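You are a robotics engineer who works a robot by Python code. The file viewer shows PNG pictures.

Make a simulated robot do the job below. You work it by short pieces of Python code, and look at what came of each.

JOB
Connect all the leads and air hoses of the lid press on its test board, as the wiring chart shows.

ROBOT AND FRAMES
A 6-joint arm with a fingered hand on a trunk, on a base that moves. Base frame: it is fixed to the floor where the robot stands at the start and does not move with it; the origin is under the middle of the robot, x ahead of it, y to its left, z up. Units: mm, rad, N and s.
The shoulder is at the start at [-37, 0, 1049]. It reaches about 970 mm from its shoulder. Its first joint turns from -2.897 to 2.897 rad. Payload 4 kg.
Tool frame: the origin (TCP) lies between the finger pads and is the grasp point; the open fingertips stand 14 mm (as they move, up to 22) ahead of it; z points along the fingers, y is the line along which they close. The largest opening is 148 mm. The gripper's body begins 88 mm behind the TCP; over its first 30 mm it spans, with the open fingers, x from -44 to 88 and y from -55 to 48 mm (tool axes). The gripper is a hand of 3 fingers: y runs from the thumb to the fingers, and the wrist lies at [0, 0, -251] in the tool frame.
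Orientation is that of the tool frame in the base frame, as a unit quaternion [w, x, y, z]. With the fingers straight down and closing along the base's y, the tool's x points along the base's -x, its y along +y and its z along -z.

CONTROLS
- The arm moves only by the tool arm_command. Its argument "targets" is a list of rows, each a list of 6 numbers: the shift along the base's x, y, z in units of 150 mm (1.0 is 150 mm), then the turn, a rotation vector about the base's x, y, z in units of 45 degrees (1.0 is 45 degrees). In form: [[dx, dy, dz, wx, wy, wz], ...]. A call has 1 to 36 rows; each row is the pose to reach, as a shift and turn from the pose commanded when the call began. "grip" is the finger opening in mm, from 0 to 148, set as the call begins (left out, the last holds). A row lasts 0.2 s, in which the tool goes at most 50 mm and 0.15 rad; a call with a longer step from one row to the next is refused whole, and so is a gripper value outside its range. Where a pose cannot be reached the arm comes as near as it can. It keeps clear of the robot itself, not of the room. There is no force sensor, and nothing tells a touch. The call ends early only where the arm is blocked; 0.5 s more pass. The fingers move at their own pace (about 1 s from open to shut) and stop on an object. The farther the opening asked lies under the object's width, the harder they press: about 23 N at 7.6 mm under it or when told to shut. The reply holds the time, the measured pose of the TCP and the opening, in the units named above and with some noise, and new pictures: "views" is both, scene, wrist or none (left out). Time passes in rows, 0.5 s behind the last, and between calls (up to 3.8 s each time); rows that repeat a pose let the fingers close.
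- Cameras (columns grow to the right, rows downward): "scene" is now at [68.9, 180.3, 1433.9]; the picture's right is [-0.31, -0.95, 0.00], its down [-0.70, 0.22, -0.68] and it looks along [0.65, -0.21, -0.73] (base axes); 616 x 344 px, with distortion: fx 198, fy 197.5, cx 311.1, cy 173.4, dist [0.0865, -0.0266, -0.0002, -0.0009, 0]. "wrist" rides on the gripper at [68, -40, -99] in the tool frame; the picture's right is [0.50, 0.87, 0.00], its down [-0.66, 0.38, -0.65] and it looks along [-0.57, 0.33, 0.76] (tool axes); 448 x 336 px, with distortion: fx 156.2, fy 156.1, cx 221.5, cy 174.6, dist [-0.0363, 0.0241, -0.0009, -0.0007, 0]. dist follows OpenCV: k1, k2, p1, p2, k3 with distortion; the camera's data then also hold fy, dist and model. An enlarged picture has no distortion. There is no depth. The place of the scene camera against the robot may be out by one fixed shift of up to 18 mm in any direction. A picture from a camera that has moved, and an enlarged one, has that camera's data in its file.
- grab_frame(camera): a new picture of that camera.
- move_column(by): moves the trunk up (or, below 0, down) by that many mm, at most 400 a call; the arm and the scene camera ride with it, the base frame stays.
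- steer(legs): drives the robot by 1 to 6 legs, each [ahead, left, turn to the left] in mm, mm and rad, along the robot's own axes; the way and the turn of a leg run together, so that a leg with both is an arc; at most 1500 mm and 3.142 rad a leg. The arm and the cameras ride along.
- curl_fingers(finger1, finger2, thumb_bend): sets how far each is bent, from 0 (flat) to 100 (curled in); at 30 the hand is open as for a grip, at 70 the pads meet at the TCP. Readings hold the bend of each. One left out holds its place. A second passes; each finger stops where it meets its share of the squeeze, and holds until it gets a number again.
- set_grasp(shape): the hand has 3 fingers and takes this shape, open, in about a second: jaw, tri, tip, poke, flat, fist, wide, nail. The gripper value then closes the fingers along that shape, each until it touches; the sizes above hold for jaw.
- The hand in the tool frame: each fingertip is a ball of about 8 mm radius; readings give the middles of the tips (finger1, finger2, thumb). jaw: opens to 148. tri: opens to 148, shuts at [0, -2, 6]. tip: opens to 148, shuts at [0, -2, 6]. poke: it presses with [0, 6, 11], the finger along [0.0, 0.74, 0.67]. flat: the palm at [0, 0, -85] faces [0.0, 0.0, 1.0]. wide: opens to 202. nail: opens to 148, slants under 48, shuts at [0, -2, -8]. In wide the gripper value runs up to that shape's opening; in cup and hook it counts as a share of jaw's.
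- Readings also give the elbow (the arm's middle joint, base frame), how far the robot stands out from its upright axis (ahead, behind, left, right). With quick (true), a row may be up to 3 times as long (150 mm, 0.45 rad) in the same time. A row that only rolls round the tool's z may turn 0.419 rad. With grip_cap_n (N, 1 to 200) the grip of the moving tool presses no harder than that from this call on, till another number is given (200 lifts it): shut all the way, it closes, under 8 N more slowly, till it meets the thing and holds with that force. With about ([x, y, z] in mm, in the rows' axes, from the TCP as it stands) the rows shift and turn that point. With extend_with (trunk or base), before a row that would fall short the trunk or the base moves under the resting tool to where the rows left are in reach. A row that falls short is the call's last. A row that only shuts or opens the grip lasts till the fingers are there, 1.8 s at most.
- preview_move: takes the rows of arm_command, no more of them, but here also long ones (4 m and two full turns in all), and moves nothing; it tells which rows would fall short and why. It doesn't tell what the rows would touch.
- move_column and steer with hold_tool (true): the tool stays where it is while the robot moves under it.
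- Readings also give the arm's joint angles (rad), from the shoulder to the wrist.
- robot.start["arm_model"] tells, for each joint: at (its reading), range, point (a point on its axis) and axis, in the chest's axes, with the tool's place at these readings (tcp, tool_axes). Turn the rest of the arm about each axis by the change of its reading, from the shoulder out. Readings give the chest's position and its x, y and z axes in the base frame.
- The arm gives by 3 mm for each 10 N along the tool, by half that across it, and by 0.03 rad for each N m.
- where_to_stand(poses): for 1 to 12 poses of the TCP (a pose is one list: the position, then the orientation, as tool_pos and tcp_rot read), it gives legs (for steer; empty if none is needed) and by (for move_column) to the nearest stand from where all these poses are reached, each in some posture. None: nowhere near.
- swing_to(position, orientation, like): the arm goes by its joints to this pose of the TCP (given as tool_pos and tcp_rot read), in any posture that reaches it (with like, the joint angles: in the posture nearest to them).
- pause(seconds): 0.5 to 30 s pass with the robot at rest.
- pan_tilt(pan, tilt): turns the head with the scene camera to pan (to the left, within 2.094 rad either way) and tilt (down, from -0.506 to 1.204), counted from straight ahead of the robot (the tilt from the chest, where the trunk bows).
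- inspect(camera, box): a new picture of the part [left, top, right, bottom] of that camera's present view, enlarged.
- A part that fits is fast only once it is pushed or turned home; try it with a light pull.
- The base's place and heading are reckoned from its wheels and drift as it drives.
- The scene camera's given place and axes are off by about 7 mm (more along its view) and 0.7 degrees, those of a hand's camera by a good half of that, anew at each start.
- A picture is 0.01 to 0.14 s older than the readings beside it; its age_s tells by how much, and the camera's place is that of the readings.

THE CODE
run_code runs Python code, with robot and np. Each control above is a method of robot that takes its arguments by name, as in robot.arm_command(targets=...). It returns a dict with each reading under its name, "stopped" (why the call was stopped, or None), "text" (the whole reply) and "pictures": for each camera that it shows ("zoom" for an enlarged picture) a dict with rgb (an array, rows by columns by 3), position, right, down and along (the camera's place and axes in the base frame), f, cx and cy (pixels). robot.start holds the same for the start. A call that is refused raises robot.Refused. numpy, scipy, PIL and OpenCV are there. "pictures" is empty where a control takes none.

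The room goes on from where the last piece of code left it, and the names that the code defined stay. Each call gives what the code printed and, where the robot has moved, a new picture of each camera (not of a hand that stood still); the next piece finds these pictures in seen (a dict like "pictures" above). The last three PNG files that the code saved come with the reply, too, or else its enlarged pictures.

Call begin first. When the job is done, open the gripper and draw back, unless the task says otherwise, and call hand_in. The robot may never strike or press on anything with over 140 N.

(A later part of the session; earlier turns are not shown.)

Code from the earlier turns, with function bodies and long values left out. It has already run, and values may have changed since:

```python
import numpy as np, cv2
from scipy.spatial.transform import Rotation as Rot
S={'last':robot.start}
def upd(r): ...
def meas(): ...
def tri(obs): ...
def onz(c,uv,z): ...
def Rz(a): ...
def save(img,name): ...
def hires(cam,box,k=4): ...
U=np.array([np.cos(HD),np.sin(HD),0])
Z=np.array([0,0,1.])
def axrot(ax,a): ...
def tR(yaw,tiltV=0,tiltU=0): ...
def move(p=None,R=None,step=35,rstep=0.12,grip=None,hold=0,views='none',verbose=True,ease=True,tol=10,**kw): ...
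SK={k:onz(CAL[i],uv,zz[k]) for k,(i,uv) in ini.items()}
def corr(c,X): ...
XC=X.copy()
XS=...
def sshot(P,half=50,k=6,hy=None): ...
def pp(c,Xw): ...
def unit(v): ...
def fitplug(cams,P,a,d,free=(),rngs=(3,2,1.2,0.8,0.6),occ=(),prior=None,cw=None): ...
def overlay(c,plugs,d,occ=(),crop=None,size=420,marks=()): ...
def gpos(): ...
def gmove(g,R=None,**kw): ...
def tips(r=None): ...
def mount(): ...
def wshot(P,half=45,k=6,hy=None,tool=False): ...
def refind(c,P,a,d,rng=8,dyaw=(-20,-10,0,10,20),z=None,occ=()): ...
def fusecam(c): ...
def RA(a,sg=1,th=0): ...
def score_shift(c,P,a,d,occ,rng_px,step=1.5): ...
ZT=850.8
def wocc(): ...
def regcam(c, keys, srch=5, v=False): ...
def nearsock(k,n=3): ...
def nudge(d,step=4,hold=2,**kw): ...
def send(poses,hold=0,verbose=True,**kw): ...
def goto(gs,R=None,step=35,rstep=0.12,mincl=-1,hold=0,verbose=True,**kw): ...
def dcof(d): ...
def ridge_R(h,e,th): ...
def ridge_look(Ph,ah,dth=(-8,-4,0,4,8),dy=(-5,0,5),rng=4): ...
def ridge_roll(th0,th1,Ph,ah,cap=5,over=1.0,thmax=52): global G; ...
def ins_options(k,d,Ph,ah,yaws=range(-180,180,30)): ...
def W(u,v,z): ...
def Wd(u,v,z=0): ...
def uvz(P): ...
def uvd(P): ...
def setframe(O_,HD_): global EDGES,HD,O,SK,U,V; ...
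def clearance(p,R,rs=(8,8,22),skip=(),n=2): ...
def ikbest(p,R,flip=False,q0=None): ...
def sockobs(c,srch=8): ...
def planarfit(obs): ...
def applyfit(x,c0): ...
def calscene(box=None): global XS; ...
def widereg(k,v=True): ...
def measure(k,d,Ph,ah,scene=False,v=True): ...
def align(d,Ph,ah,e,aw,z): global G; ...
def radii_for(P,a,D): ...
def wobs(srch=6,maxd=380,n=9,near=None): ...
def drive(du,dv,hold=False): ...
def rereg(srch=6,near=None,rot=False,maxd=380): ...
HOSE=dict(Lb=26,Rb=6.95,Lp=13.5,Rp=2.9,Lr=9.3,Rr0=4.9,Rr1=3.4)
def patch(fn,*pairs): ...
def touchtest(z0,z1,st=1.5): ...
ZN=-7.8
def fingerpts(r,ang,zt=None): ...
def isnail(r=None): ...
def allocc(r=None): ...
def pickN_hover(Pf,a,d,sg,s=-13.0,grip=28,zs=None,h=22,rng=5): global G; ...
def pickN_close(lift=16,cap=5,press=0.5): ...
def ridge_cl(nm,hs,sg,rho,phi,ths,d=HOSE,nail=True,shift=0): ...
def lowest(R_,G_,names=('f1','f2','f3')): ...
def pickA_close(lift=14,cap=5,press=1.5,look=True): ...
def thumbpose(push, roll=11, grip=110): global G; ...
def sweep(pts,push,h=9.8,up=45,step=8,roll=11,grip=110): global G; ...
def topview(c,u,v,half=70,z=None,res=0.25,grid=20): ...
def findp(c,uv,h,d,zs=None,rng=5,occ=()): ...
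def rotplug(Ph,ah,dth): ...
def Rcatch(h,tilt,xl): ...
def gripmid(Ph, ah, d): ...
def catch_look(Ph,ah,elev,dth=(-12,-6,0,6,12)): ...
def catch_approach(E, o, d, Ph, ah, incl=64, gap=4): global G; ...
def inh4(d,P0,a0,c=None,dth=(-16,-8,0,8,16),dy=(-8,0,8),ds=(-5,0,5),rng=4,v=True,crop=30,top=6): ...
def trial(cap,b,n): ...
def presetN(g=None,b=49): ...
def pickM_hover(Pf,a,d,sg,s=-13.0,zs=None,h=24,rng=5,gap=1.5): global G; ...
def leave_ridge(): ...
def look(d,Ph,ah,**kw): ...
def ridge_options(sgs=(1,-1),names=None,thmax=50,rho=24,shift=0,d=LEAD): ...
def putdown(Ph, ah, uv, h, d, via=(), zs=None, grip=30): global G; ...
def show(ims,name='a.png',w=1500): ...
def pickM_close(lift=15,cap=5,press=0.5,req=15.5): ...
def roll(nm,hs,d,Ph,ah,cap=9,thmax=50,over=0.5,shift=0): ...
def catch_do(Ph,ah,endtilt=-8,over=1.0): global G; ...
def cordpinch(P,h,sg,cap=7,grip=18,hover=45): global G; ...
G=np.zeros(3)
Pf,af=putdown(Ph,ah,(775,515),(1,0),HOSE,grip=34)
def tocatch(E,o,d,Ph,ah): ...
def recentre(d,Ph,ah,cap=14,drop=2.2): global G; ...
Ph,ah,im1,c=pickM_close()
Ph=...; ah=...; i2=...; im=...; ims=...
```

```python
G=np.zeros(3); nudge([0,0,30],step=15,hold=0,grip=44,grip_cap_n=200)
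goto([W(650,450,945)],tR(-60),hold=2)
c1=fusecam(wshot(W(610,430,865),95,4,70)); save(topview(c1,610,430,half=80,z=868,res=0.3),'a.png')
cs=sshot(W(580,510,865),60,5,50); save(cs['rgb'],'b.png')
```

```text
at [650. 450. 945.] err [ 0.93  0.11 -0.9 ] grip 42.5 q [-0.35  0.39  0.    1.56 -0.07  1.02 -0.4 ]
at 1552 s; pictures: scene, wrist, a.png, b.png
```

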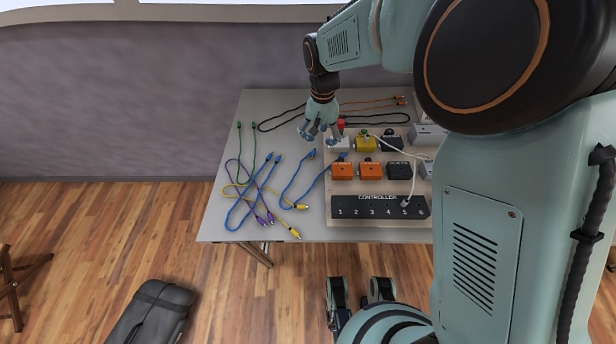

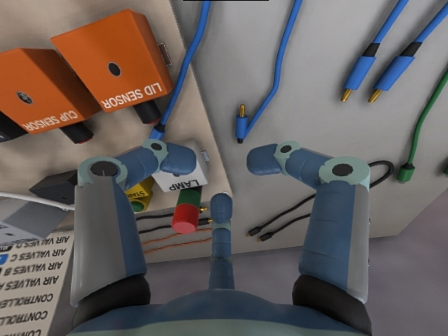

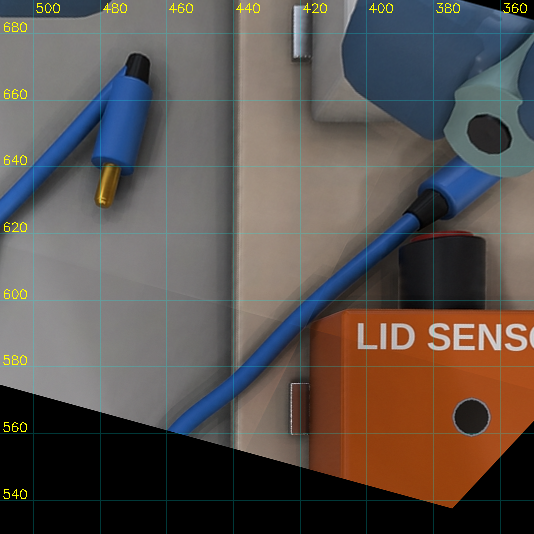

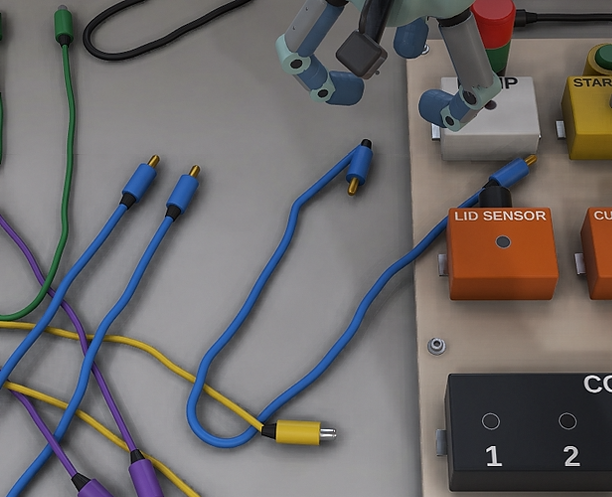

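```python
h=unit(Wd(0.6,-0.8,0)); cordpinch(W(559,460,864),h,-1,cap=6)
gmove(gpos()+Wd(10,12,15),step=8,verbose=False); gmove(W(590,520,940),step=14,verbose=False); gmove(W(590,545,1010),step=18,hold=3,verbose=False)
print(S['last']['fingertips'])
cs=sshot(W(600,500,930),60,5,55); save(cs['rgb'],'b.png')
```

```text
[(4.3, 'board', 'f3'), (5.0, 'table', 'f1')]
give [ 1.4  -1.35  0.1 ]
[[8.9, 6.0, 8.0], [-11.0, 6.7, 6.3], [0.3, -10.3, 7.8]] 0.2
[[8.9, 6.0, 8.0], [-11.4, 4.6, 7.1], [0.0, -10.0, 7.2]]
at 1569 s; pictures: scene, wrist, b.png
```

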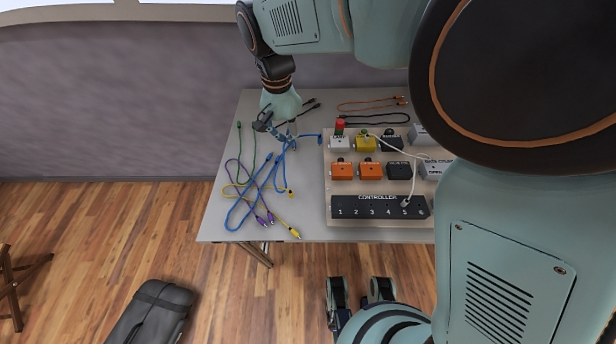

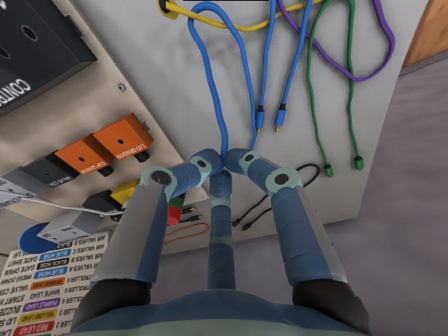

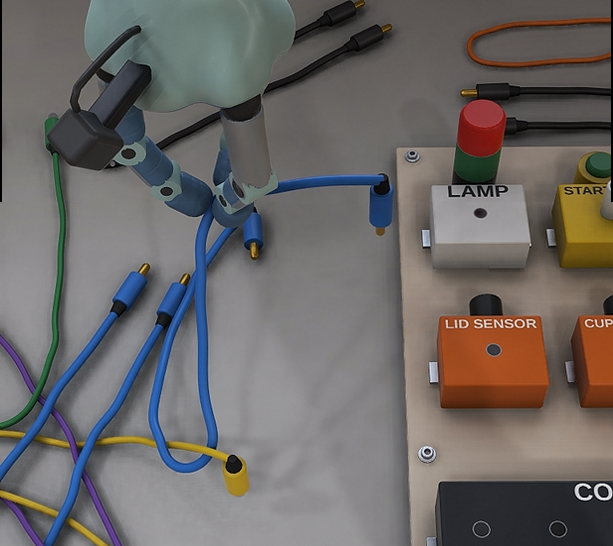

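```python
def Rout(P,tilt,hdeg,sg):
    rad=unit((P-W(131,280,0))*[1,1,0]); h=Wd(np.cos(np.radians(hdeg)),np.sin(np.radians(hdeg)),0)
    return axrot(np.cross(rad,Z),np.radians(tilt))@RA(h,sg)
goto([W(560,540,1190)],RA(Wd(0.5,-0.87,0),-1),step=25,hold=2)
cs0=sshot(W(560,540,1000),70,3,70)
P=W(530,500,1440); goto([P],Rout(P,55,-65,-1),step=25,hold=5); print(S['last']['fingertips'])
r=robot.grab_frame(camera='scene'); save(cs0['rgb'],'a.png')
```

```text
at [ 560.  540. 1190.] err [ 1.32 -1.41  0.3 ] grip 0.2 q [-0.65  0.2   0.    1.16 -0.11  1.64  0.1 ]
at [ 530.  500. 1440.] err [ 0.9  -2.03 -0.88] grip 0.2 q [-0.82 -0.4   0.    1.42 -0.37  1.05  0.33]
[[8.9, 6.4, 7.4], [-11.4, 4.6, 7.1], [0.0, -10.0, 7.2]]
at 1577 s; pictures: scene, wrist, a.png
```

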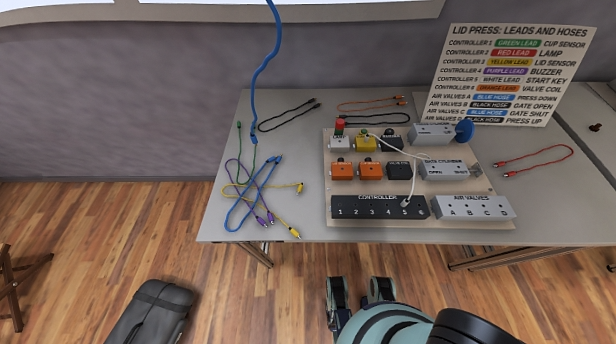

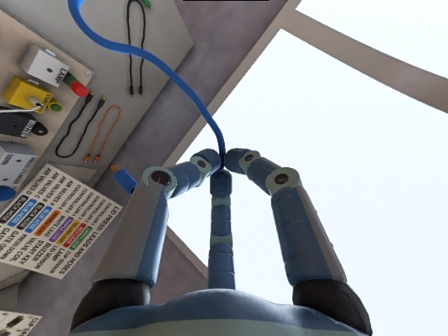

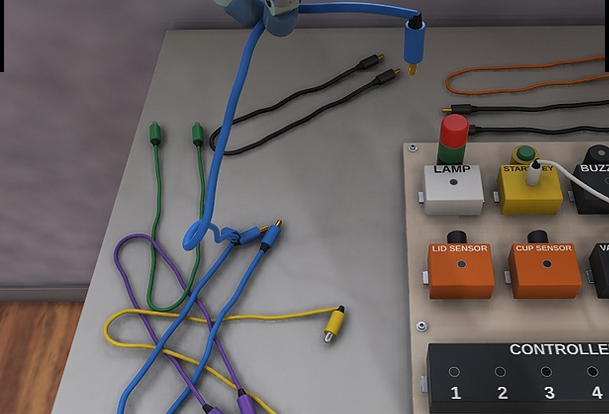

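```python
P=W(520,150,1440); goto([P],Rout(P,55,-140,-1),step=25,rstep=0.08)
P=W(450,-220,1440); goto([P],Rout(P,55,-230,-1),step=22,rstep=0.08,hold=8); print(S['last']['fingertips'])
r=upd(robot.pan_tilt(pan=-0.6,tilt=0.8))
```

```text
at [ 520.  150. 1440.] err [-0.69 -0.33 -0.34] grip 0.2 q [ 0.59 -0.53  0.    1.51  0.31  1.07  0.32]
!! stopped None err [150.56 316.17  -0.55] [-0.43  0.58  1.09]
clock: 1587.9
tool_pos: [527.5, -5.2, 1443.1]
tcp_rot: [0.333, 0.872, 0.152, 0.326]
grip_width: 0.2
shape: jaw
bend: [68.0, 68.0, 70.0]
fingertips: [[8.9, 6.4, 7.4], [-10.7, 6.3, 6.3], [0.0, -10.0, 7.2]]
joint angles: [0.71, -0.527, 0.0, 1.52, 0.396, 1.072, 0.307]
elbow: [175.7, 350.9, 1403.7]
out of reach, approached as far as the arm can: row 3 (row 3: the arm would meet the robot's body; short by 21.0 mm and 0.07 rad)
joints allow a turn about the tool's z of: [2.618, -3.316]
trunk travel left (down, up): [-199.0, 118.0]
robot x, y, heading: [234.0, 225.0, -0.26]
stands out: [365.0, 309.0, 335.0, 260.0]
chest position: [172.2, 243.2, 1051.9]
chest axes: [[0.9505, -0.2539, -0.1791], [0.2581, 0.9661, 0.0], [0.173, -0.0462, 0.9838]]
head pan, tilt: [0.0, 0.998]
Traceback (most recent call last):
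  File "code209", line 2, in <module>
    P=W(450,-220,1440); goto([P],Rout(P,55,-230,-1),step=22,rstep=0.08,hold=8); print(S['last']['fingertips'])
                        ~~~~^^^^^^^^^^^^^^^^^^^^^^^^^^^^^^^^^^^^^^^^^^^^^^^^^^
  File "code89", line 57, in goto
    return send(retime(dense,step,rstep),hold=hold,verbose=verbose,**kw)
  File "code89", line 22, in send
    print('!! stopped',r['stopped'],'err',err,rerr); print(r['text']); S['p'],S['R']=pm,Rm; raise Stop()
                                                                                            ^^^^^^^^^^^^
Stop
at 1588 s; pictures: scene, wrist
```

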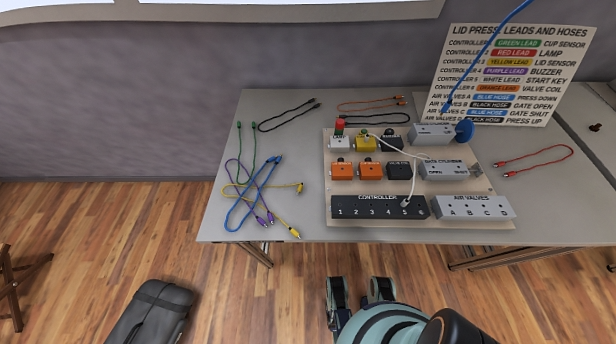

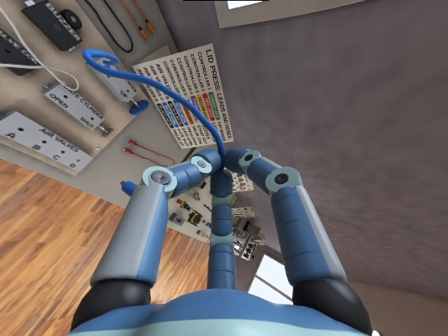

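```python
P=W(590,60,1390); goto([P],Rout(P,48,-160,-1),step=22,rstep=0.08)
P=W(470,-240,1370); goto([W(560,-90,1380),P],Rout(P,42,-235,-1),step=22,rstep=0.08,hold=6); print(S['last']['fingertips'])
r=upd(robot.pan_tilt(pan=-0.6,tilt=0.85))
```

```text
at [ 590.   60. 1390.] err [3.92 1.04 0.62] grip 0.2 q [ 0.61 -0.26  0.    1.38  0.22  1.04  0.64]
at [ 470. -240. 1370.] err [ 1.74 -0.69 -0.1 ] grip 0.2 q [1.19 0.18 0.   0.93 0.27 1.22 1.41]
[[8.9, 6.4, 7.4], [-10.7, 6.3, 6.3], [-0.3, -9.3, 7.0]]
at 1603 s; pictures: scene, wrist
```

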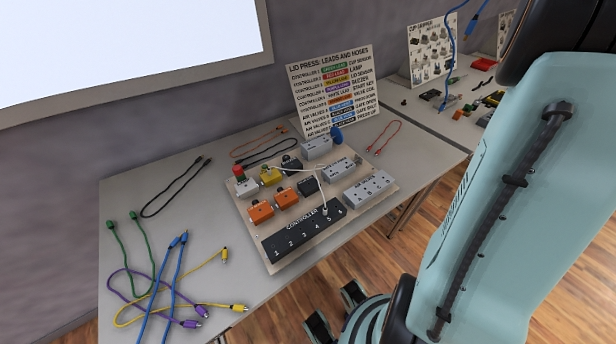

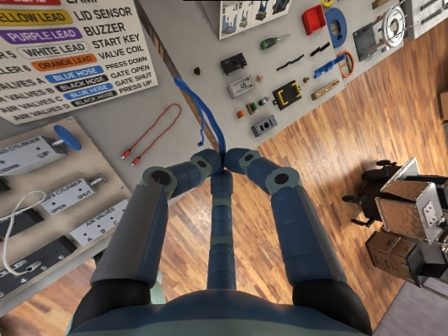

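```python
sc=corr(robot.grab_frame(camera='scene')['pictures']['scene'],XS); wc=corr(robot.grab_frame(camera='wrist')['pictures']['wrist'],XC)
cs=corr(hires('scene',[410,50,490,130],5),XS); cw=corr(hires('wrist',[165,70,245,160],5),XC)
show([cs['rgb'],cw['rgb']]); print(cs['rgb'].shape,cw['rgb'].shape)
```

```text
(390, 604, 3) (455, 458, 3)
at 1604 s; pictures: a.png
```

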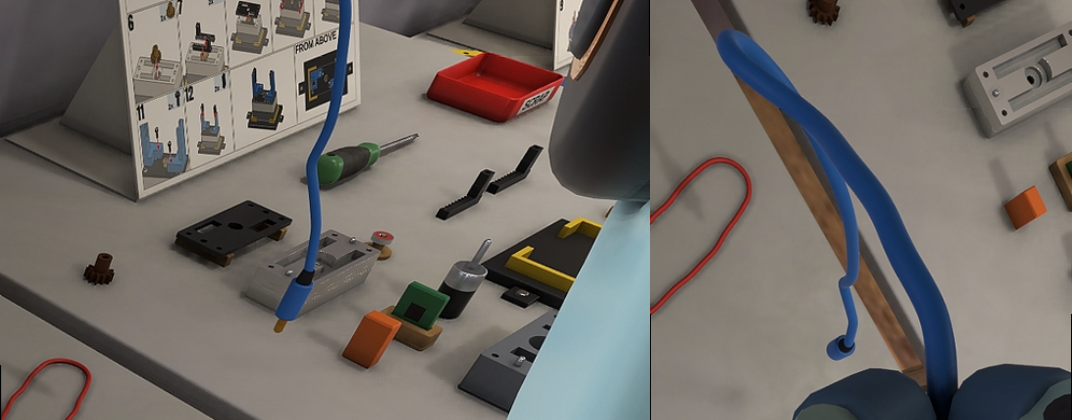

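```python
f1=390/420; f2=455/420; w1=int(604*420/390)
P,res=tri([(cs,(306*f1,277*f1)),(cw,((845-w1)*f2,343*f2))]); print(uvz(P),res,'hand',uvz(gpos()))
```

```text
[ 496.9  -333.91 1030.63] [0.05, 0.05] hand [ 470. -240. 1370.]
at 1604 s; pictures: none, as the robot has not moved
```

```python
P=W(425,-205,1265); goto([P],Rout(P,20,110,-1),step=15,rstep=0.06,hold=8)
cs=sshot(W(460,-290,900),60,4,45); cw=wshot(W(460,-300,920),60,4,45); show([cs['rgb'],cw['rgb']]); print(cs['rgb'].shape,cw['rgb'].shape)
```

```text
at [ 425. -205. 1265.] err [3.03 1.85 0.89] grip 0.2 q [1.19 0.21 0.   1.07 0.21 1.44 1.65]
(355, 605, 3) (365, 492, 3)
at 1612 s; pictures: scene, wrist, a.png
```

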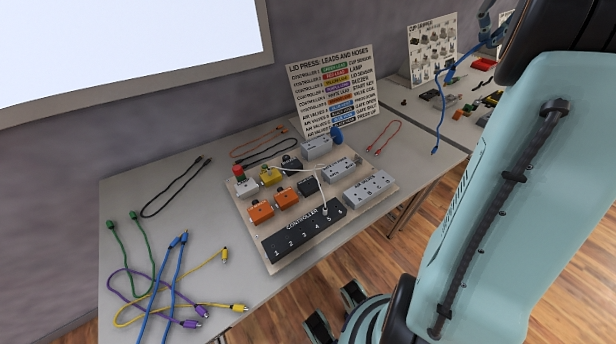

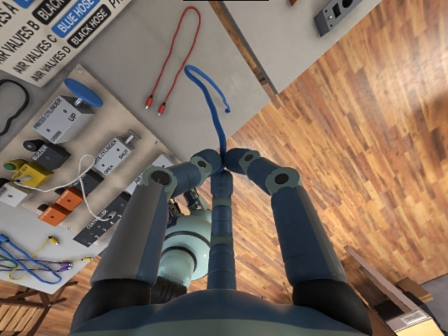

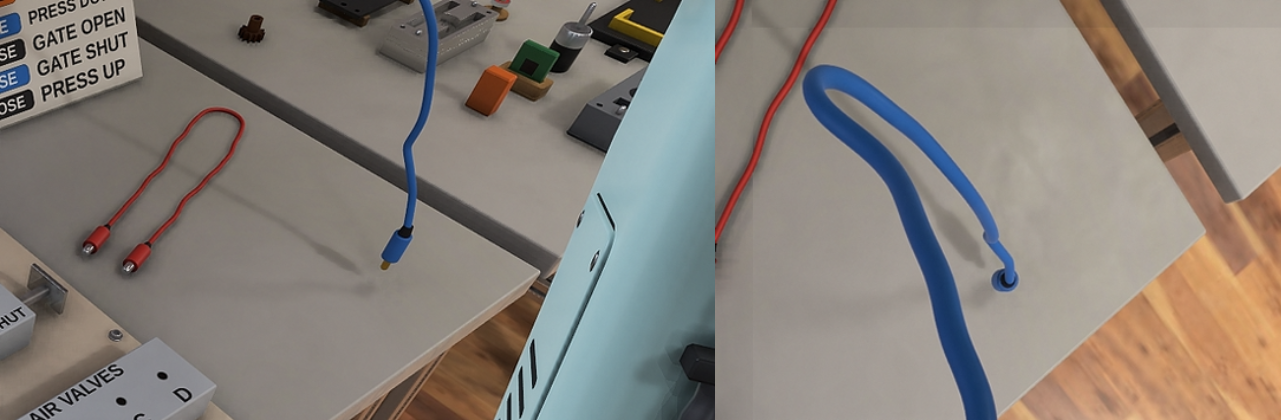

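```python
goto([W(430,-200,1240),W(445,-155,1190),W(480,-95,1110),W(520,-70,1030)],RA(Wd(0.2,1,0),-1),step=14,rstep=0.06,hold=6)
cs=sshot(W(500,-140,900),95,4,65); save(cs['rgb'],'a.png')
```

```text
at [ 520.  -70. 1030.] err [1.03 0.68 1.6 ] grip 0.2 q [0.79 0.27 0.   1.54 0.14 1.2  2.5 ]
at 1618 s; pictures: scene, wrist, a.png
```

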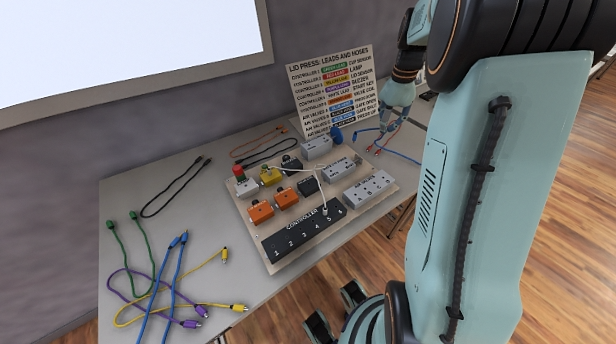

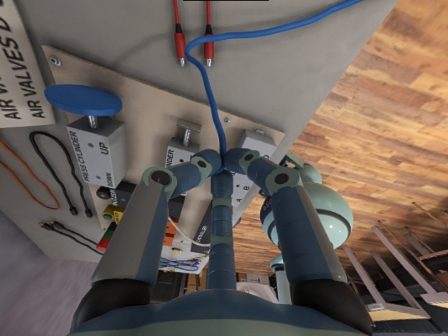

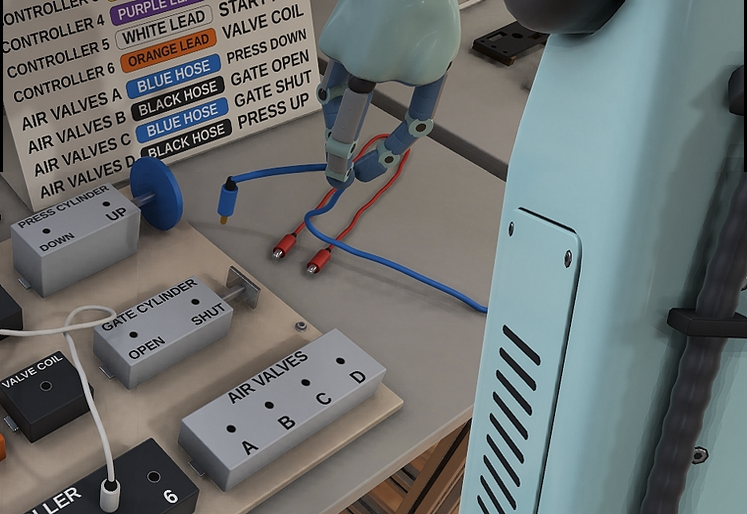

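```python
calscene()
def hangfit(cams,P,d,occ=(),free_tilt=0.0,rngs=(3,2,1.2,0.8,0.6),prior=None):
    def pr(P_,a_): return list(a_[:2]*12)+(list(prior(P_,a_)) if prior else [])
    P,a,_,info=fitplug(cams,P,-Z,d,occ=occ,prior=pr,rngs=rngs); return P,a,info
views=[]
cs=sshot(W(590,0,960),45,6,35); views.append((cs,meas())); 
move(S['p'],Rz(np.radians(35))@S['R'],rstep=0.06,hold=10,verbose=False)
cs2=sshot(W(550,20,960),45,6,35); views.append((cs2,meas()))
save(np.hstack([cs['rgb'][:400,:580],cs2['rgb'][:400,:580]]),'a.png')
```

```text
scene cal 16 [ 0.78 -3.75  2.85  1.79  1.35 -1.06] rms px 0.17
at 1623 s; pictures: scene, wrist, a.png
```

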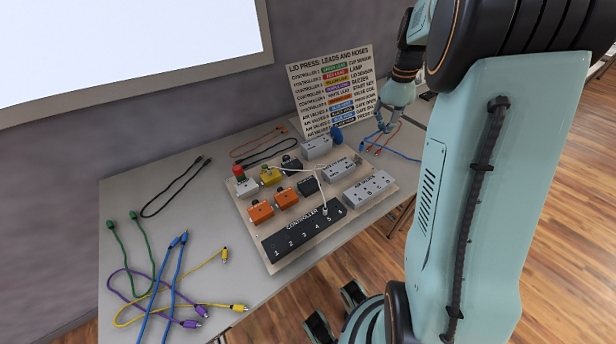

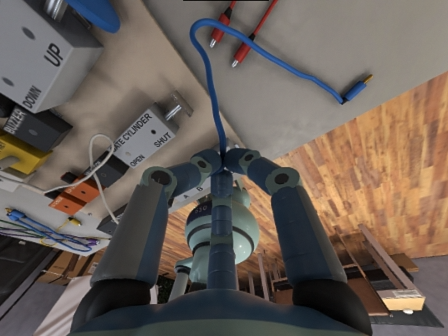

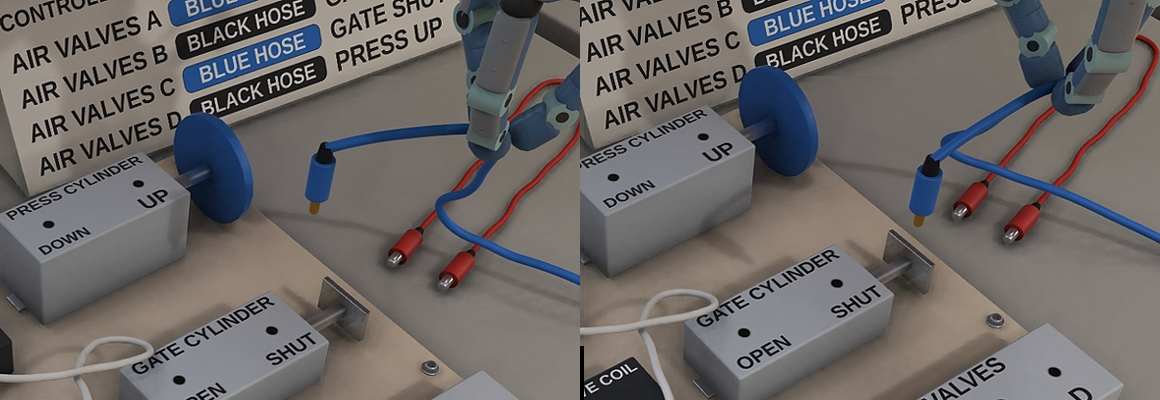

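```python
def tocam(c,pose):
    pm,Rm=pose; return dict(c,position=Rm.T@(c['position']-pm),right=Rm.T@c['right'],down=Rm.T@c['down'],along=Rm.T@c['along'])
cts=[tocam(c_,p_) for c_,p_ in views]
Pt,res=tri([(cts[0],(314,213)),(cts[1],(339,226))]); print(Pt,res)
P,a,_,info=fitplug(cts,Pt-13*Z,Z,HOSE,prior=lambda P_,a_:a_[:2]*12,rngs=(3,2,1.5,1.2)); print(P,a,info)
G=P+HOSE['Lp']*a; print(uvz(gpos())); im0=[overlay(c_,[(P,a)],HOSE,crop=36) for c_ in cts]
R_=Rz(np.radians(-20))@S['R']
goto([SK['shut']+[0,0,45],SK['shut']+[0,0,12]],R_,step=12,rstep=0.05,hold=10)
cs=sshot(SK['shut']+[0,0,20],35,6,28); pm,Rm=meas(); Pw=pm+Rm@P
im0.append(overlay(cs,[(Pw,-Z)],HOSE,crop=45,marks=[SK['shut'][None]])); show(im0)
```

```text
[-86.8  -38.8   65.88] [0.96, 0.96]
[-87.25 -39.83  53.42] [-0.04  0.02  1.  ] [(77, 43), (71, 41)]
[518.92  26.68 969.1 ]
at [563.14  39.83 912.22] err [3.44 1.56 0.38] grip 0.2 q [0.73 0.31 0.   1.65 0.13 1.06 2.29]
at 1628 s; pictures: scene, wrist, a.png
```

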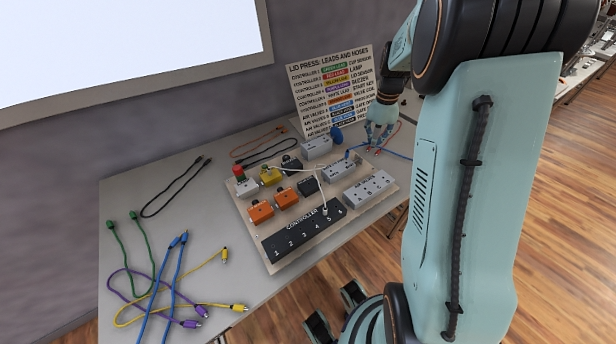

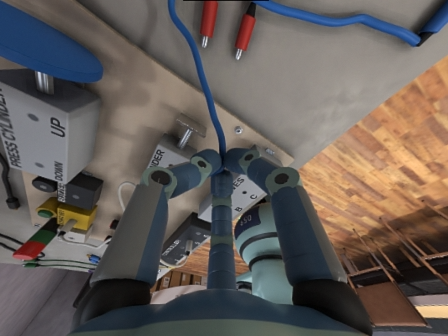

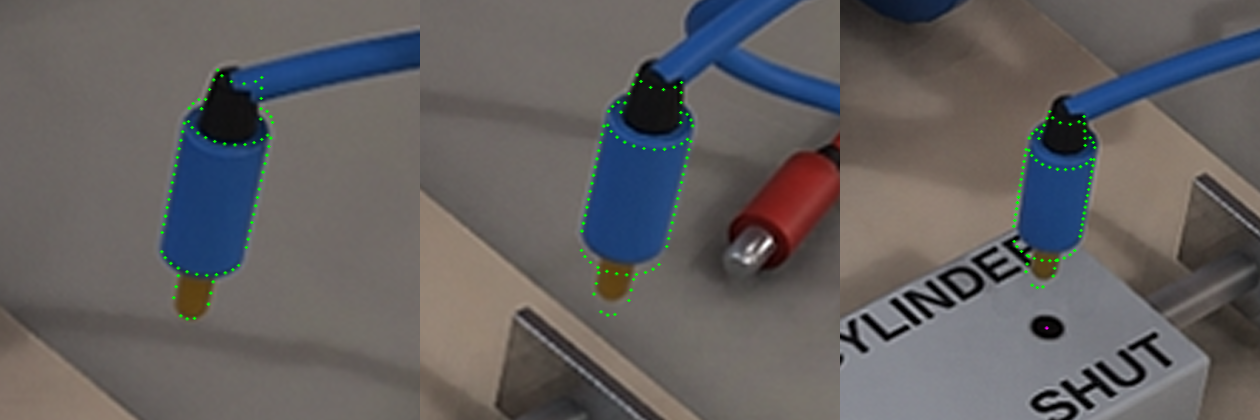

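```python
def seehang(k,d,ztip=None,rng=5):
    pm,Rm=meas(); tip=pm+Rm@G; ztip=tip[2] if ztip is None else ztip
    cs=sshot(SK[k]+[0,0,18],38,6,30); cs,ii=regcam(cs,nearsock(k,4),srch=4)
    P=tip+d['Lp']*Z; v_,sh=score_shift(cs,P,-Z,d,(),rng*cs['f']/np.linalg.norm(P-cs['position']),0.7); P=onz(cs,pp(cs,P)[0]+sh,ztip+d['Lp'])
    P,a,_,info=fitplug([cs],P,-Z,d,prior=lambda P_,a_:[(P_[2]-ztip-d['Lp'])*3,(a_@unit((P_-cs['position'])*[1,1,0]))*10],rngs=(2,1.5,1.2))
    t=P+d['Lp']*a; print('tip',uvd(t-SK[k]),'axis',uvd(a).round(2),'on top plane',uvd(onz(cs,pp(cs,t)[0],SK[k][2])-SK[k])[:2],info,'hand-pred',uvd(tip-SK[k]))
    return t-SK[k],overlay(cs,[(P,a)],d,crop=32,marks=[SK[k][None]])
ims=[]
e,im=seehang('shut',HOSE); nudge([-e[0],-e[1],-6],step=3,hold=6)
for i in range(3):
    e,im=seehang('shut',HOSE); ims.append(im)
    if i<2: nudge([-e[0]*(i==0),-e[1]*(i==0),-4],step=2,hold=5)
show(ims)
```

```text
tip [ 3.83  0.31 11.84] axis [-0.04  0.04 -1.  ] on top plane [12.02 -8.63] [(78, 51)] hand-pred [ 2.83  2.01 11.82]
tip [ 0.24 -0.62  5.74] axis [-0.03  0.05 -1.  ] on top plane [ 4.12 -4.91] [(76, 48)] hand-pred [-1.62  1.24  5.72]
tip [ 0.22 -1.11  1.84] axis [-0.03  0.04 -1.  ] on top plane [ 1.45 -2.48] [(78, 50)] hand-pred [-1.06  0.67  1.82]
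tip [-1.1  -0.54 -2.04] axis [-0.03  0.07 -1.  ] on top plane [-2.46  0.97] [(77, 47)] hand-pred [-2.88  0.91 -2.08]
at 1635 s; pictures: scene, wrist, a.png
```

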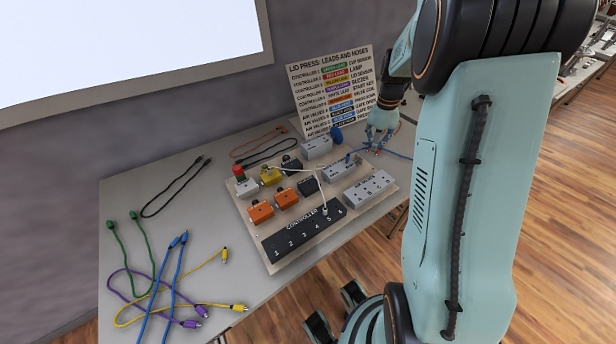

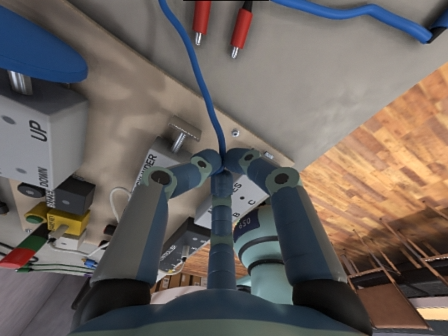

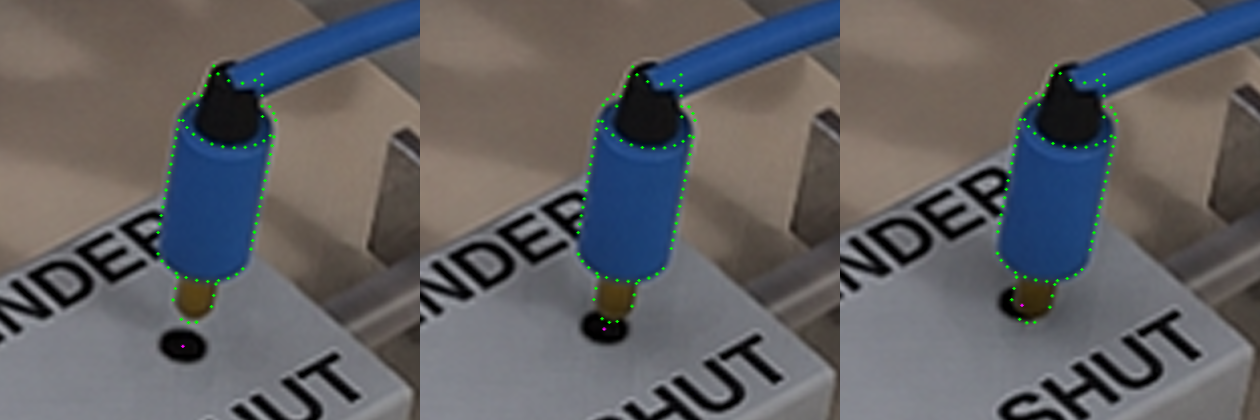

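```python
ims=[]; rt=unit(np.cross((SK['shut']-cs['position'])*[1,1,0],Z)); print(uvd(rt))
for i in range(3):
    nudge(-rt*1.3*(i==0)-[0,0,3],step=2,hold=5); e,im=seehang('shut',HOSE); ims.append(im)
show(ims)
```

```text
[-0.74 -0.67  0.  ]
tip [ 6.44 -3.16 -3.97] axis [ 0.02  0.02 -1.  ] on top plane [ 3.76 -0.23] [(78, 48)] hand-pred [ 0.27  1.53 -3.98]
tip [ 1.28  1.32 -7.07] axis [-0.13  0.12 -0.98] on top plane [-3.4   6.46] [(71, 46)] hand-pred [-1.05  2.22 -7.28]
tip [  7.98  -5.77 -10.08] axis [ 0.11 -0.13 -0.99] on top plane [1.22 1.64] [(67, 43)] hand-pred [ -0.53   1.43 -10.28]
at 1641 s; pictures: scene, wrist, a.png
```

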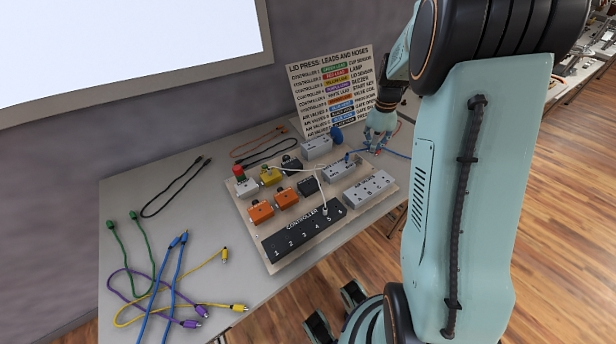

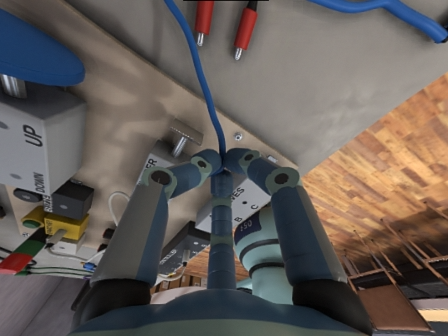

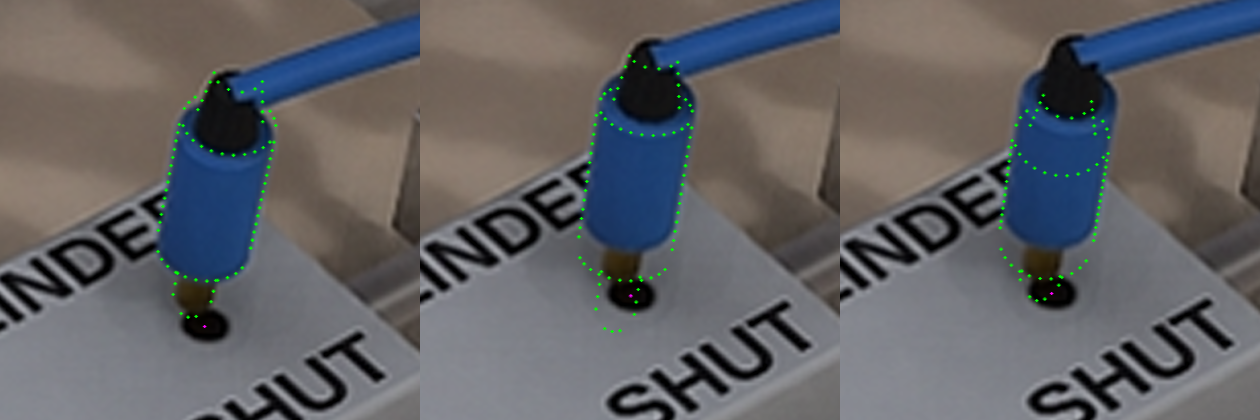

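```python
G=G+S['R'].T@np.array([0,0,2.5]); nudge([0,0,9.5],step=3,hold=6); ims=[]
for i in range(4):
    e,im=seehang('shut',HOSE)
    if np.linalg.norm(e[:2])<0.9: break
    nudge([-e[0]*0.8,-e[1]*0.8,0],step=2,hold=6)
ims.append(im)
for i in range(2):
    nudge([0,0,-4.5],step=2,hold=4); e,im=seehang('shut',HOSE); ims.append(im)
show(ims)
```

```text
tip [-1.2   2.49  1.34] axis [-0.04  0.04 -1.  ] on top plane [-0.3   1.51] [(78, 45)] hand-pred [-0.96  1.12  1.32]
tip [ 0.43 -0.24  1.94] axis [-0.03  0.04 -1.  ] on top plane [ 1.73 -1.68] [(78, 53)] hand-pred [ 0.43 -1.    1.92]
tip [ 3.19 -2.86 -3.57] axis [-0.02  0.03 -1.  ] on top plane [ 0.8  -0.22] [(77, 53)] hand-pred [ 0.99 -0.75 -3.58]
tip [ 7.6  -8.01 -8.77] axis [-0.02 -0.02 -1.  ] on top plane [ 1.71 -1.51] [(79, 54)] hand-pred [ 0.78  0.44 -8.78]
at 1650 s; pictures: scene, wrist, a.png
```

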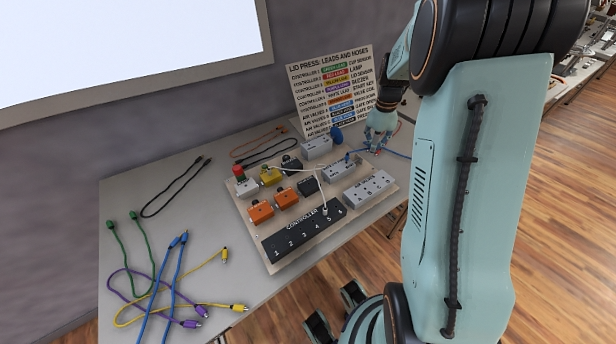

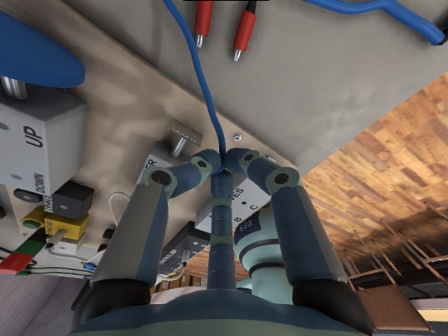

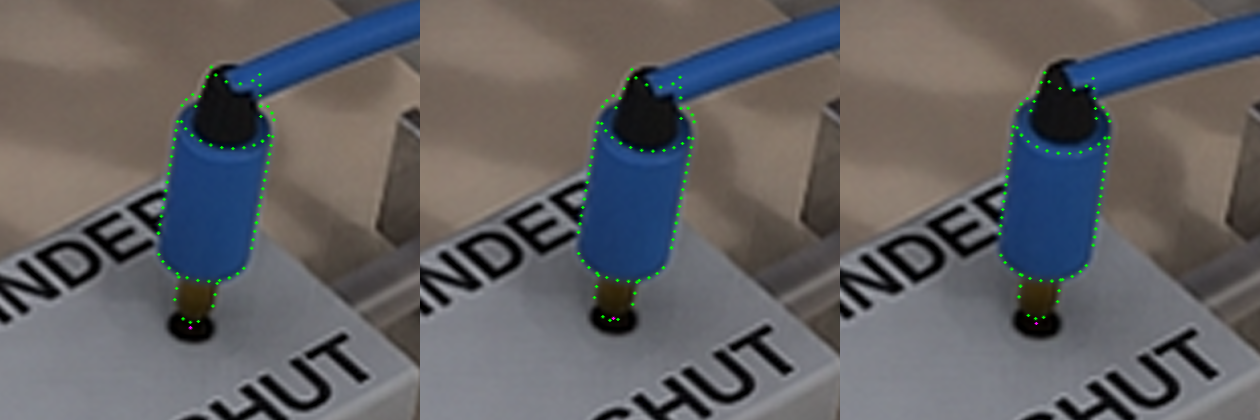

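```python
vw=unit((SK['shut']-cs['position'])*[1,1,0]); ims=[]
def seetop(k,d):
    cs=sshot(SK[k]+[0,0,18],38,6,30); cs,ii=regcam(cs,nearsock(k,4),srch=4)
    P=SK[k]+(d['Lp']-2)*Z; v_,sh=score_shift(cs,P,-Z,d,(),6*cs['f']/np.linalg.norm(P-cs['position']),0.7); P=onz(cs,pp(cs,P)[0]+sh,P[2]); z0=P[2]
    P,a,_,info=fitplug([cs],P,-Z,d,prior=lambda P_,a_:[(P_[2]-z0)*3,(a_@vw)*10],rngs=(2,1.5,1.2))
    t=onz(cs,pp(cs,P+d['Lp']*a)[0],SK[k][2])-SK[k]; return np.array([t@vw,t@rt]),overlay(cs,[(P,a)],d,crop=32,marks=[SK[k][None]])
zfree=S['p'][2]+10.0; move(np.r_[S['p'][:2],zfree],step=4,hold=3,verbose=False); base=S['p'].copy()-vw*1.0
for i in range(8):
    move(base,step=3,hold=5,verbose=False); move(base-[0,0,6],step=1.5,hold=2,verbose=False)
    t,im=seetop('shut',HOSE); print(i,t)
    if t[0]<-2.6: ims.append(im); break
    if i in (0,7): ims.append(im)
    move(base,step=3,hold=0,verbose=False); base=base-vw*np.clip((t[0]+0.2)*0.6,-1.5,1.5)-rt*np.clip(t[1]*0.6,-1.5,1.5)
show(ims)
```

```text
0 [-3.1   1.52]
at 1656 s; pictures: scene, wrist, a.png
```

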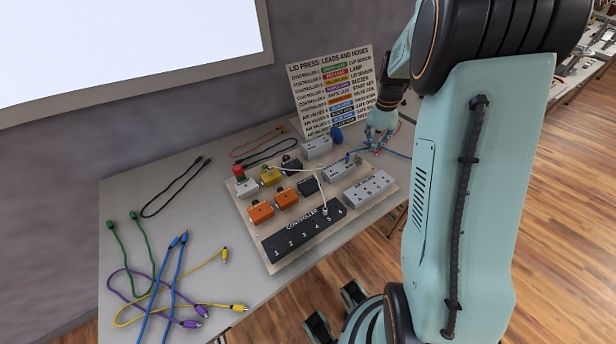

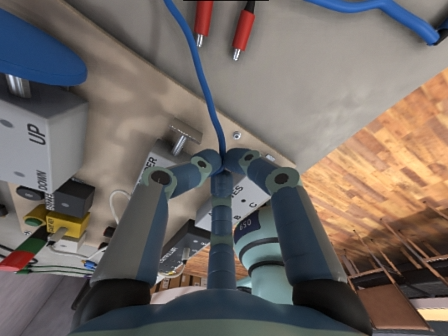

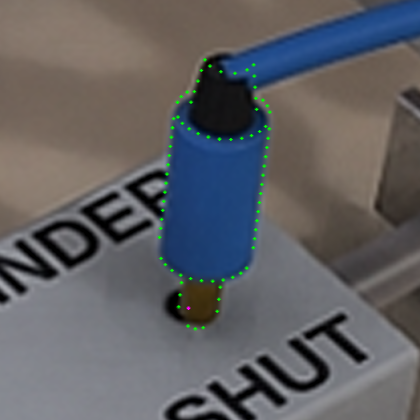

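```python
ims=[]; zf=base[2]; goal=np.array([1.2,0.0])   # reading of seetop when hanging 2 mm over the hole
for i in range(7):
    move(np.r_[S['p'][:2],zf],step=3,hold=6,verbose=False)
    for j in range(5):
        t0,im=seetop('shut',HOSE); e=t0-goal
        if np.linalg.norm(e)<0.75: break
        nudge(-(vw*e[0]+rt*e[1])*0.6,step=2,hold=6)
    move(S['p']-[0,0,8],step=1.5,hold=2,verbose=False); t,im=seetop('shut',HOSE); print(i,j,'free',t0,'down',t)
    if t[0]<-3.8 and abs(t[1])<1.5: break
    goal=goal-np.clip((t-[-0.7,0])-(t0-goal),-1.5,1.5)*0.5
show([im])
```

```text
0 1 free [ 0.52 -0.  ] down [ 3.22 -3.52]
1 1 free [0.79 0.59] down [-6.13 -1.65]
2 3 free [0.96 1.09] down [-2.1   1.94]
3 0 free [1.31 1.32] down [-0.71  2.52]
4 1 free [1.   0.13] down [ 1.21 -1.11]
5 0 free [0.73 0.5 ] down [1.63 0.52]
6 1 free [0.1 0.2] down [ 1.08 -0.24]
at 1704 s; pictures: scene, wrist, a.png
```

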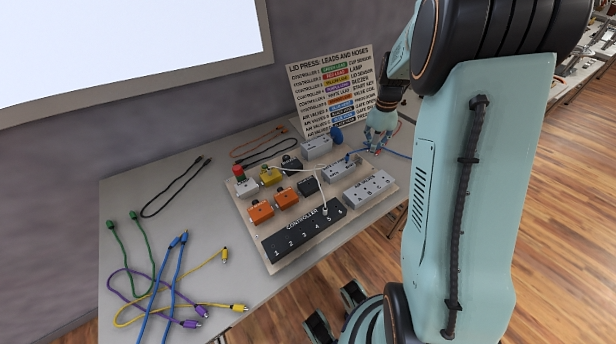

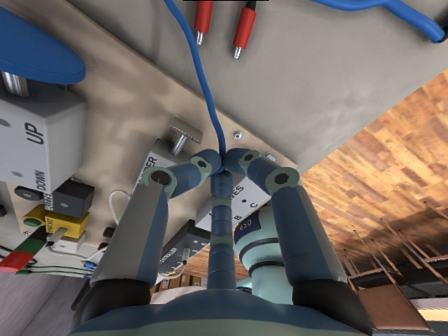

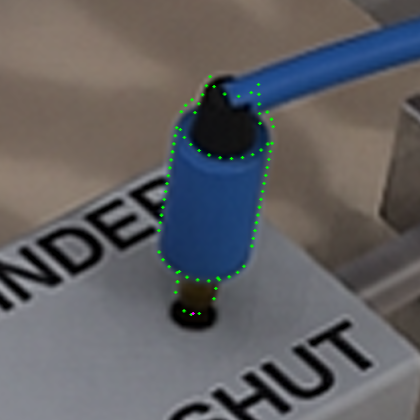

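```python
goal=np.array([0.3,0.2]); done=False
for i in range(16):
    move(np.r_[S['p'][:2],zf-1],step=3,hold=6,verbose=False)
    for j in range(3):
        t0,im=seetop('shut',HOSE); e=t0-goal
        if np.linalg.norm(e)<1.3: break
        nudge(-(vw*e[0]+rt*e[1])*0.6,step=2,hold=6)
    move(S['p']-[0,0,7],step=1.5,hold=2,verbose=False); t,im=seetop('shut',HOSE); print(i,j,'free',t0,'down',t)
    if t[0]<-3.5 and abs(t[1])<2.2:
        nudge([0,0,-5],step=2); t2,im=seetop('shut',HOSE); print('   deeper',t2)
        if t2[0]<t[0]-1.2 or t2[0]<-5.5: done=True; break
show([im])
```

```text
0 0 free [-0.42 -0.21] down [-1.76  2.97]
1 0 free [0.48 0.21] down [ 1.33 -2.92]
2 0 free [-0.82 -0.24] down [2.41 2.82]
3 0 free [-0.21  0.12] down [-0.27 -3.36]
4 1 free [ 0.32 -0.67] down [-1.28 -2.38]
5 0 free [ 0.42 -0.07] down [ 0.92 -0.09]
6 0 free [0.58 0.02] down [ 0.76 -0.21]
7 0 free [ 0.2  -0.69] down [ 0.07 -2.09]
8 0 free [ 0.25 -0.63] down [ 2.44 -1.1 ]
9 0 free [ 0.75 -0.96] down [ 0.2  -0.73]
10 0 free [ 0.75 -0.11] down [0.85 5.9 ]
11 1 free [0.54 0.19] down [ 0.1  -1.51]
12 1 free [ 0.42 -0.08] down [-3.88 -1.71]
   deeper [-3.38 -1.72]
13 0 free [ 0.65 -1.03] down [-3.92  2.2 ]
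14 0 free [-0.46  0.12] down [0.94 0.04]
15 0 free [-0.01 -0.28] down [-3.08 -3.59]
at 1790 s; pictures: scene, wrist, a.png
```

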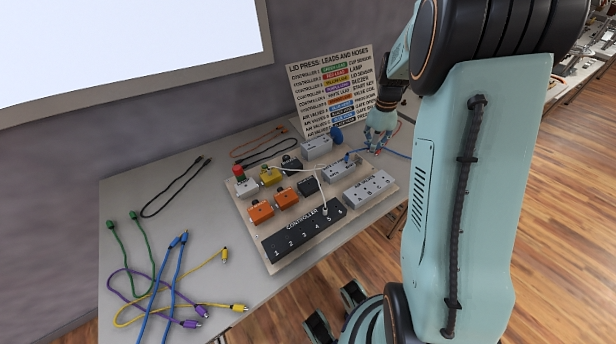

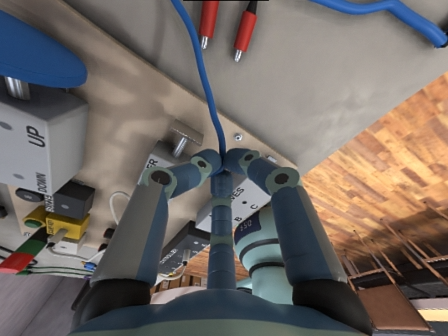

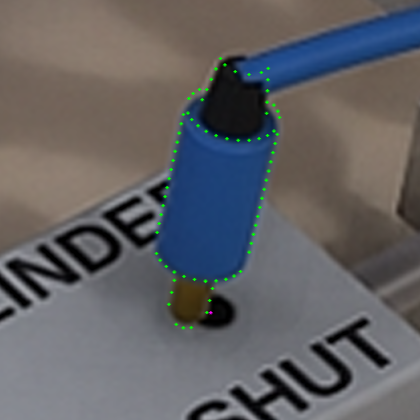

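```python
nudge([0,0,25],step=8,hold=0); hd=unit((S['R']@G)*[1,1,0]); print(uvd(hd))
goto([W(520,-50,925),W(492,-100,ZT+22)],step=14,hold=6)
gmove(W(492,-100,ZT-3),step=5,verbose=False); p0=S['p'].copy()
for t in (25,50,75,90):
    a=np.radians(t); move(p0-hd*44*np.sin(a)-[0,0,42*(1-np.cos(a))],step=6,verbose=False)
print(uvz(S['p'])); move(np.r_[S['p'][:2],ZT+18],step=6,hold=1,verbose=False)
move(grip=36,hold=3,verbose=False); nudge([0,0,55],step=15,hold=0)
G=np.zeros(3); goto([W(480,-190,990)],tR(90),hold=2)
c=fusecam(wshot(W(480,-200,857),130,3,100)); save(topview(c,490,-220,half=170,res=0.5,grid=50),'b.png')
```

```text
[ 0.35  0.94 -0.  ]
at [ 492.  -100.   872.8] err [ 3.94 -1.63  1.3 ] grip 0.2 q [1.   0.53 0.   1.47 0.17 1.05 2.  ]
[ 442.81 -231.38  870.2 ]
at [ 480. -190.  990.] err [4.56 2.26 0.  ] grip 37.0 q [0.98 0.5  0.   1.35 0.15 1.19 1.85]
at 1811 s; pictures: scene, wrist, b.png
```

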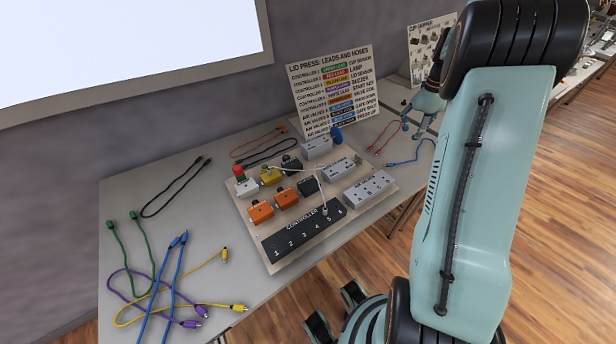

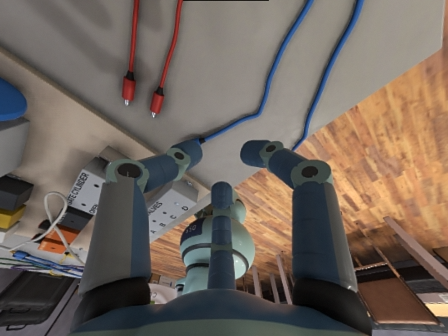

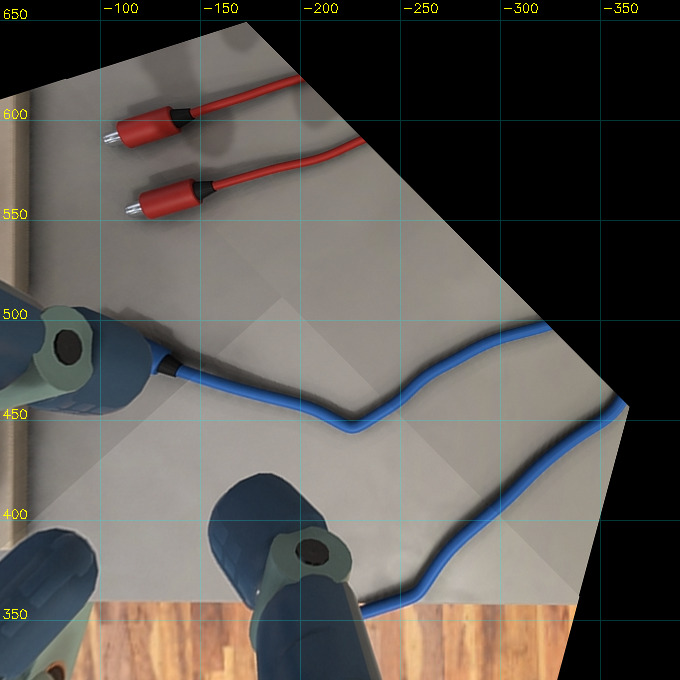

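```python
def neck_hover(Pf,a,d,sg,back=11.5,grip=20,zs=None,h=22,rng=6,cd=None):
    # thumb 'back' mm behind the end of the strain relief; cd: direction of the cord towards the plug
    global G
    S['sg']=sg; zs=ZT if zs is None else zs; cd0=cd; cd=a if cd is None else unit(cd); L=d['Lb']+d['Lr']
    G=np.array([0,-3.8,ZN]); R_=RA(cd,sg); g=Pf-L*a-back*cd; g[2]=zs+7.2
    if not isnail() or S['last']['shape']!='nail': upd(robot.set_grasp(shape='nail'))
    move(grip=grip,hold=1,verbose=False,grip_cap_n=200)
    if Rot.from_matrix(R_@S['R'].T).magnitude()>0.4 or gpos()[2]>g[2]+75 or np.linalg.norm((gpos()-g)[:2])>20:
        zt=max(gpos()[2],g[2]+60); goto([np.r_[gpos()[:2],zt],np.r_[g[:2],zt],g+[0,0,45]],R_,verbose=False)
    gmove(g+[0,0,h],R_,step=18,hold=3,verbose=False)
    c=fusecam(wshot(Pf-28*a,55,6,45))
    P,a1=refind(c,Pf,a,d,rng=rng,dyaw=(-10,-5,0,5,10),occ=wocc(),z=zs+d['Rb']-0.1); cd=a1 if cd0 is None else cd
    pm,Rm=meas(); mid=(pm+c['position']-Rm@mount()['position'])/2+Rm@G; J=P-L*a1
    e=J-back*cd-mid; e[2]=0; T=np.array(S['last']['fingertips'])
    print('hover corr',uvd(e),'zerr %.1f'%(mid[2]-gpos()[2]),'clear',clearance(g-R_@G,R_,np.hypot(T[:,0],T[:,1]),skip=('table',)))
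    S['pk']=dict(g=gpos()*[1,1,0]+e+[0,0,g[2]],a=cd,d=d,back=back,zs=zs)
    return overlay(c,[(P,a1)],d,wocc(),crop=55,marks=[J-np.outer(np.arange(0,26,4),cd)-[0,0,1]])
def neck_close(lift=62,cap=6,press=1.0):
    k=S['pk']; g=k['g']; R_=RA(k['a'],S['sg'])
    gmove(np.r_[g[:2],gpos()[2]],R_,step=10,verbose=False); gmove(g+[0,0,4],step=7,verbose=False)
    r=gmove(g-[0,0,press],step=2,hold=2,verbose=False); print('down',uvd(meas()[0]-S['p']),'tip h',(tips()[:,2]-k['zs']).round(1))
    r=move(grip=0,grip_cap_n=cap,hold=6,verbose=False); print('shut',r['fingertips'])
    r=gmove(g+k['a']*lift*0.3+[0,0,lift],step=8,hold=4,verbose=False); print('up',r['fingertips'])
    return wshot(np.array([S['sg']*10,-4,15.]),45,6,45,tool=True)
Pf=W(487,-104,ZT+6.8); af=unit(Wd(0.35,0.94,0))
im=neck_hover(Pf,af,HOSE,1,rng=8); show([im])
```

```text
plug [ 490.53 -109.97  857.65] [0.46 0.89 0.  ] [(79, 74)] score 7.9
hover corr [-3.34 -3.42  0.  ] zerr 0.3 clear [(40.2, 'valves', 'cam'), (52.1, 'board', 'f1')]
at 1822 s; pictures: scene, wrist, a.png
```

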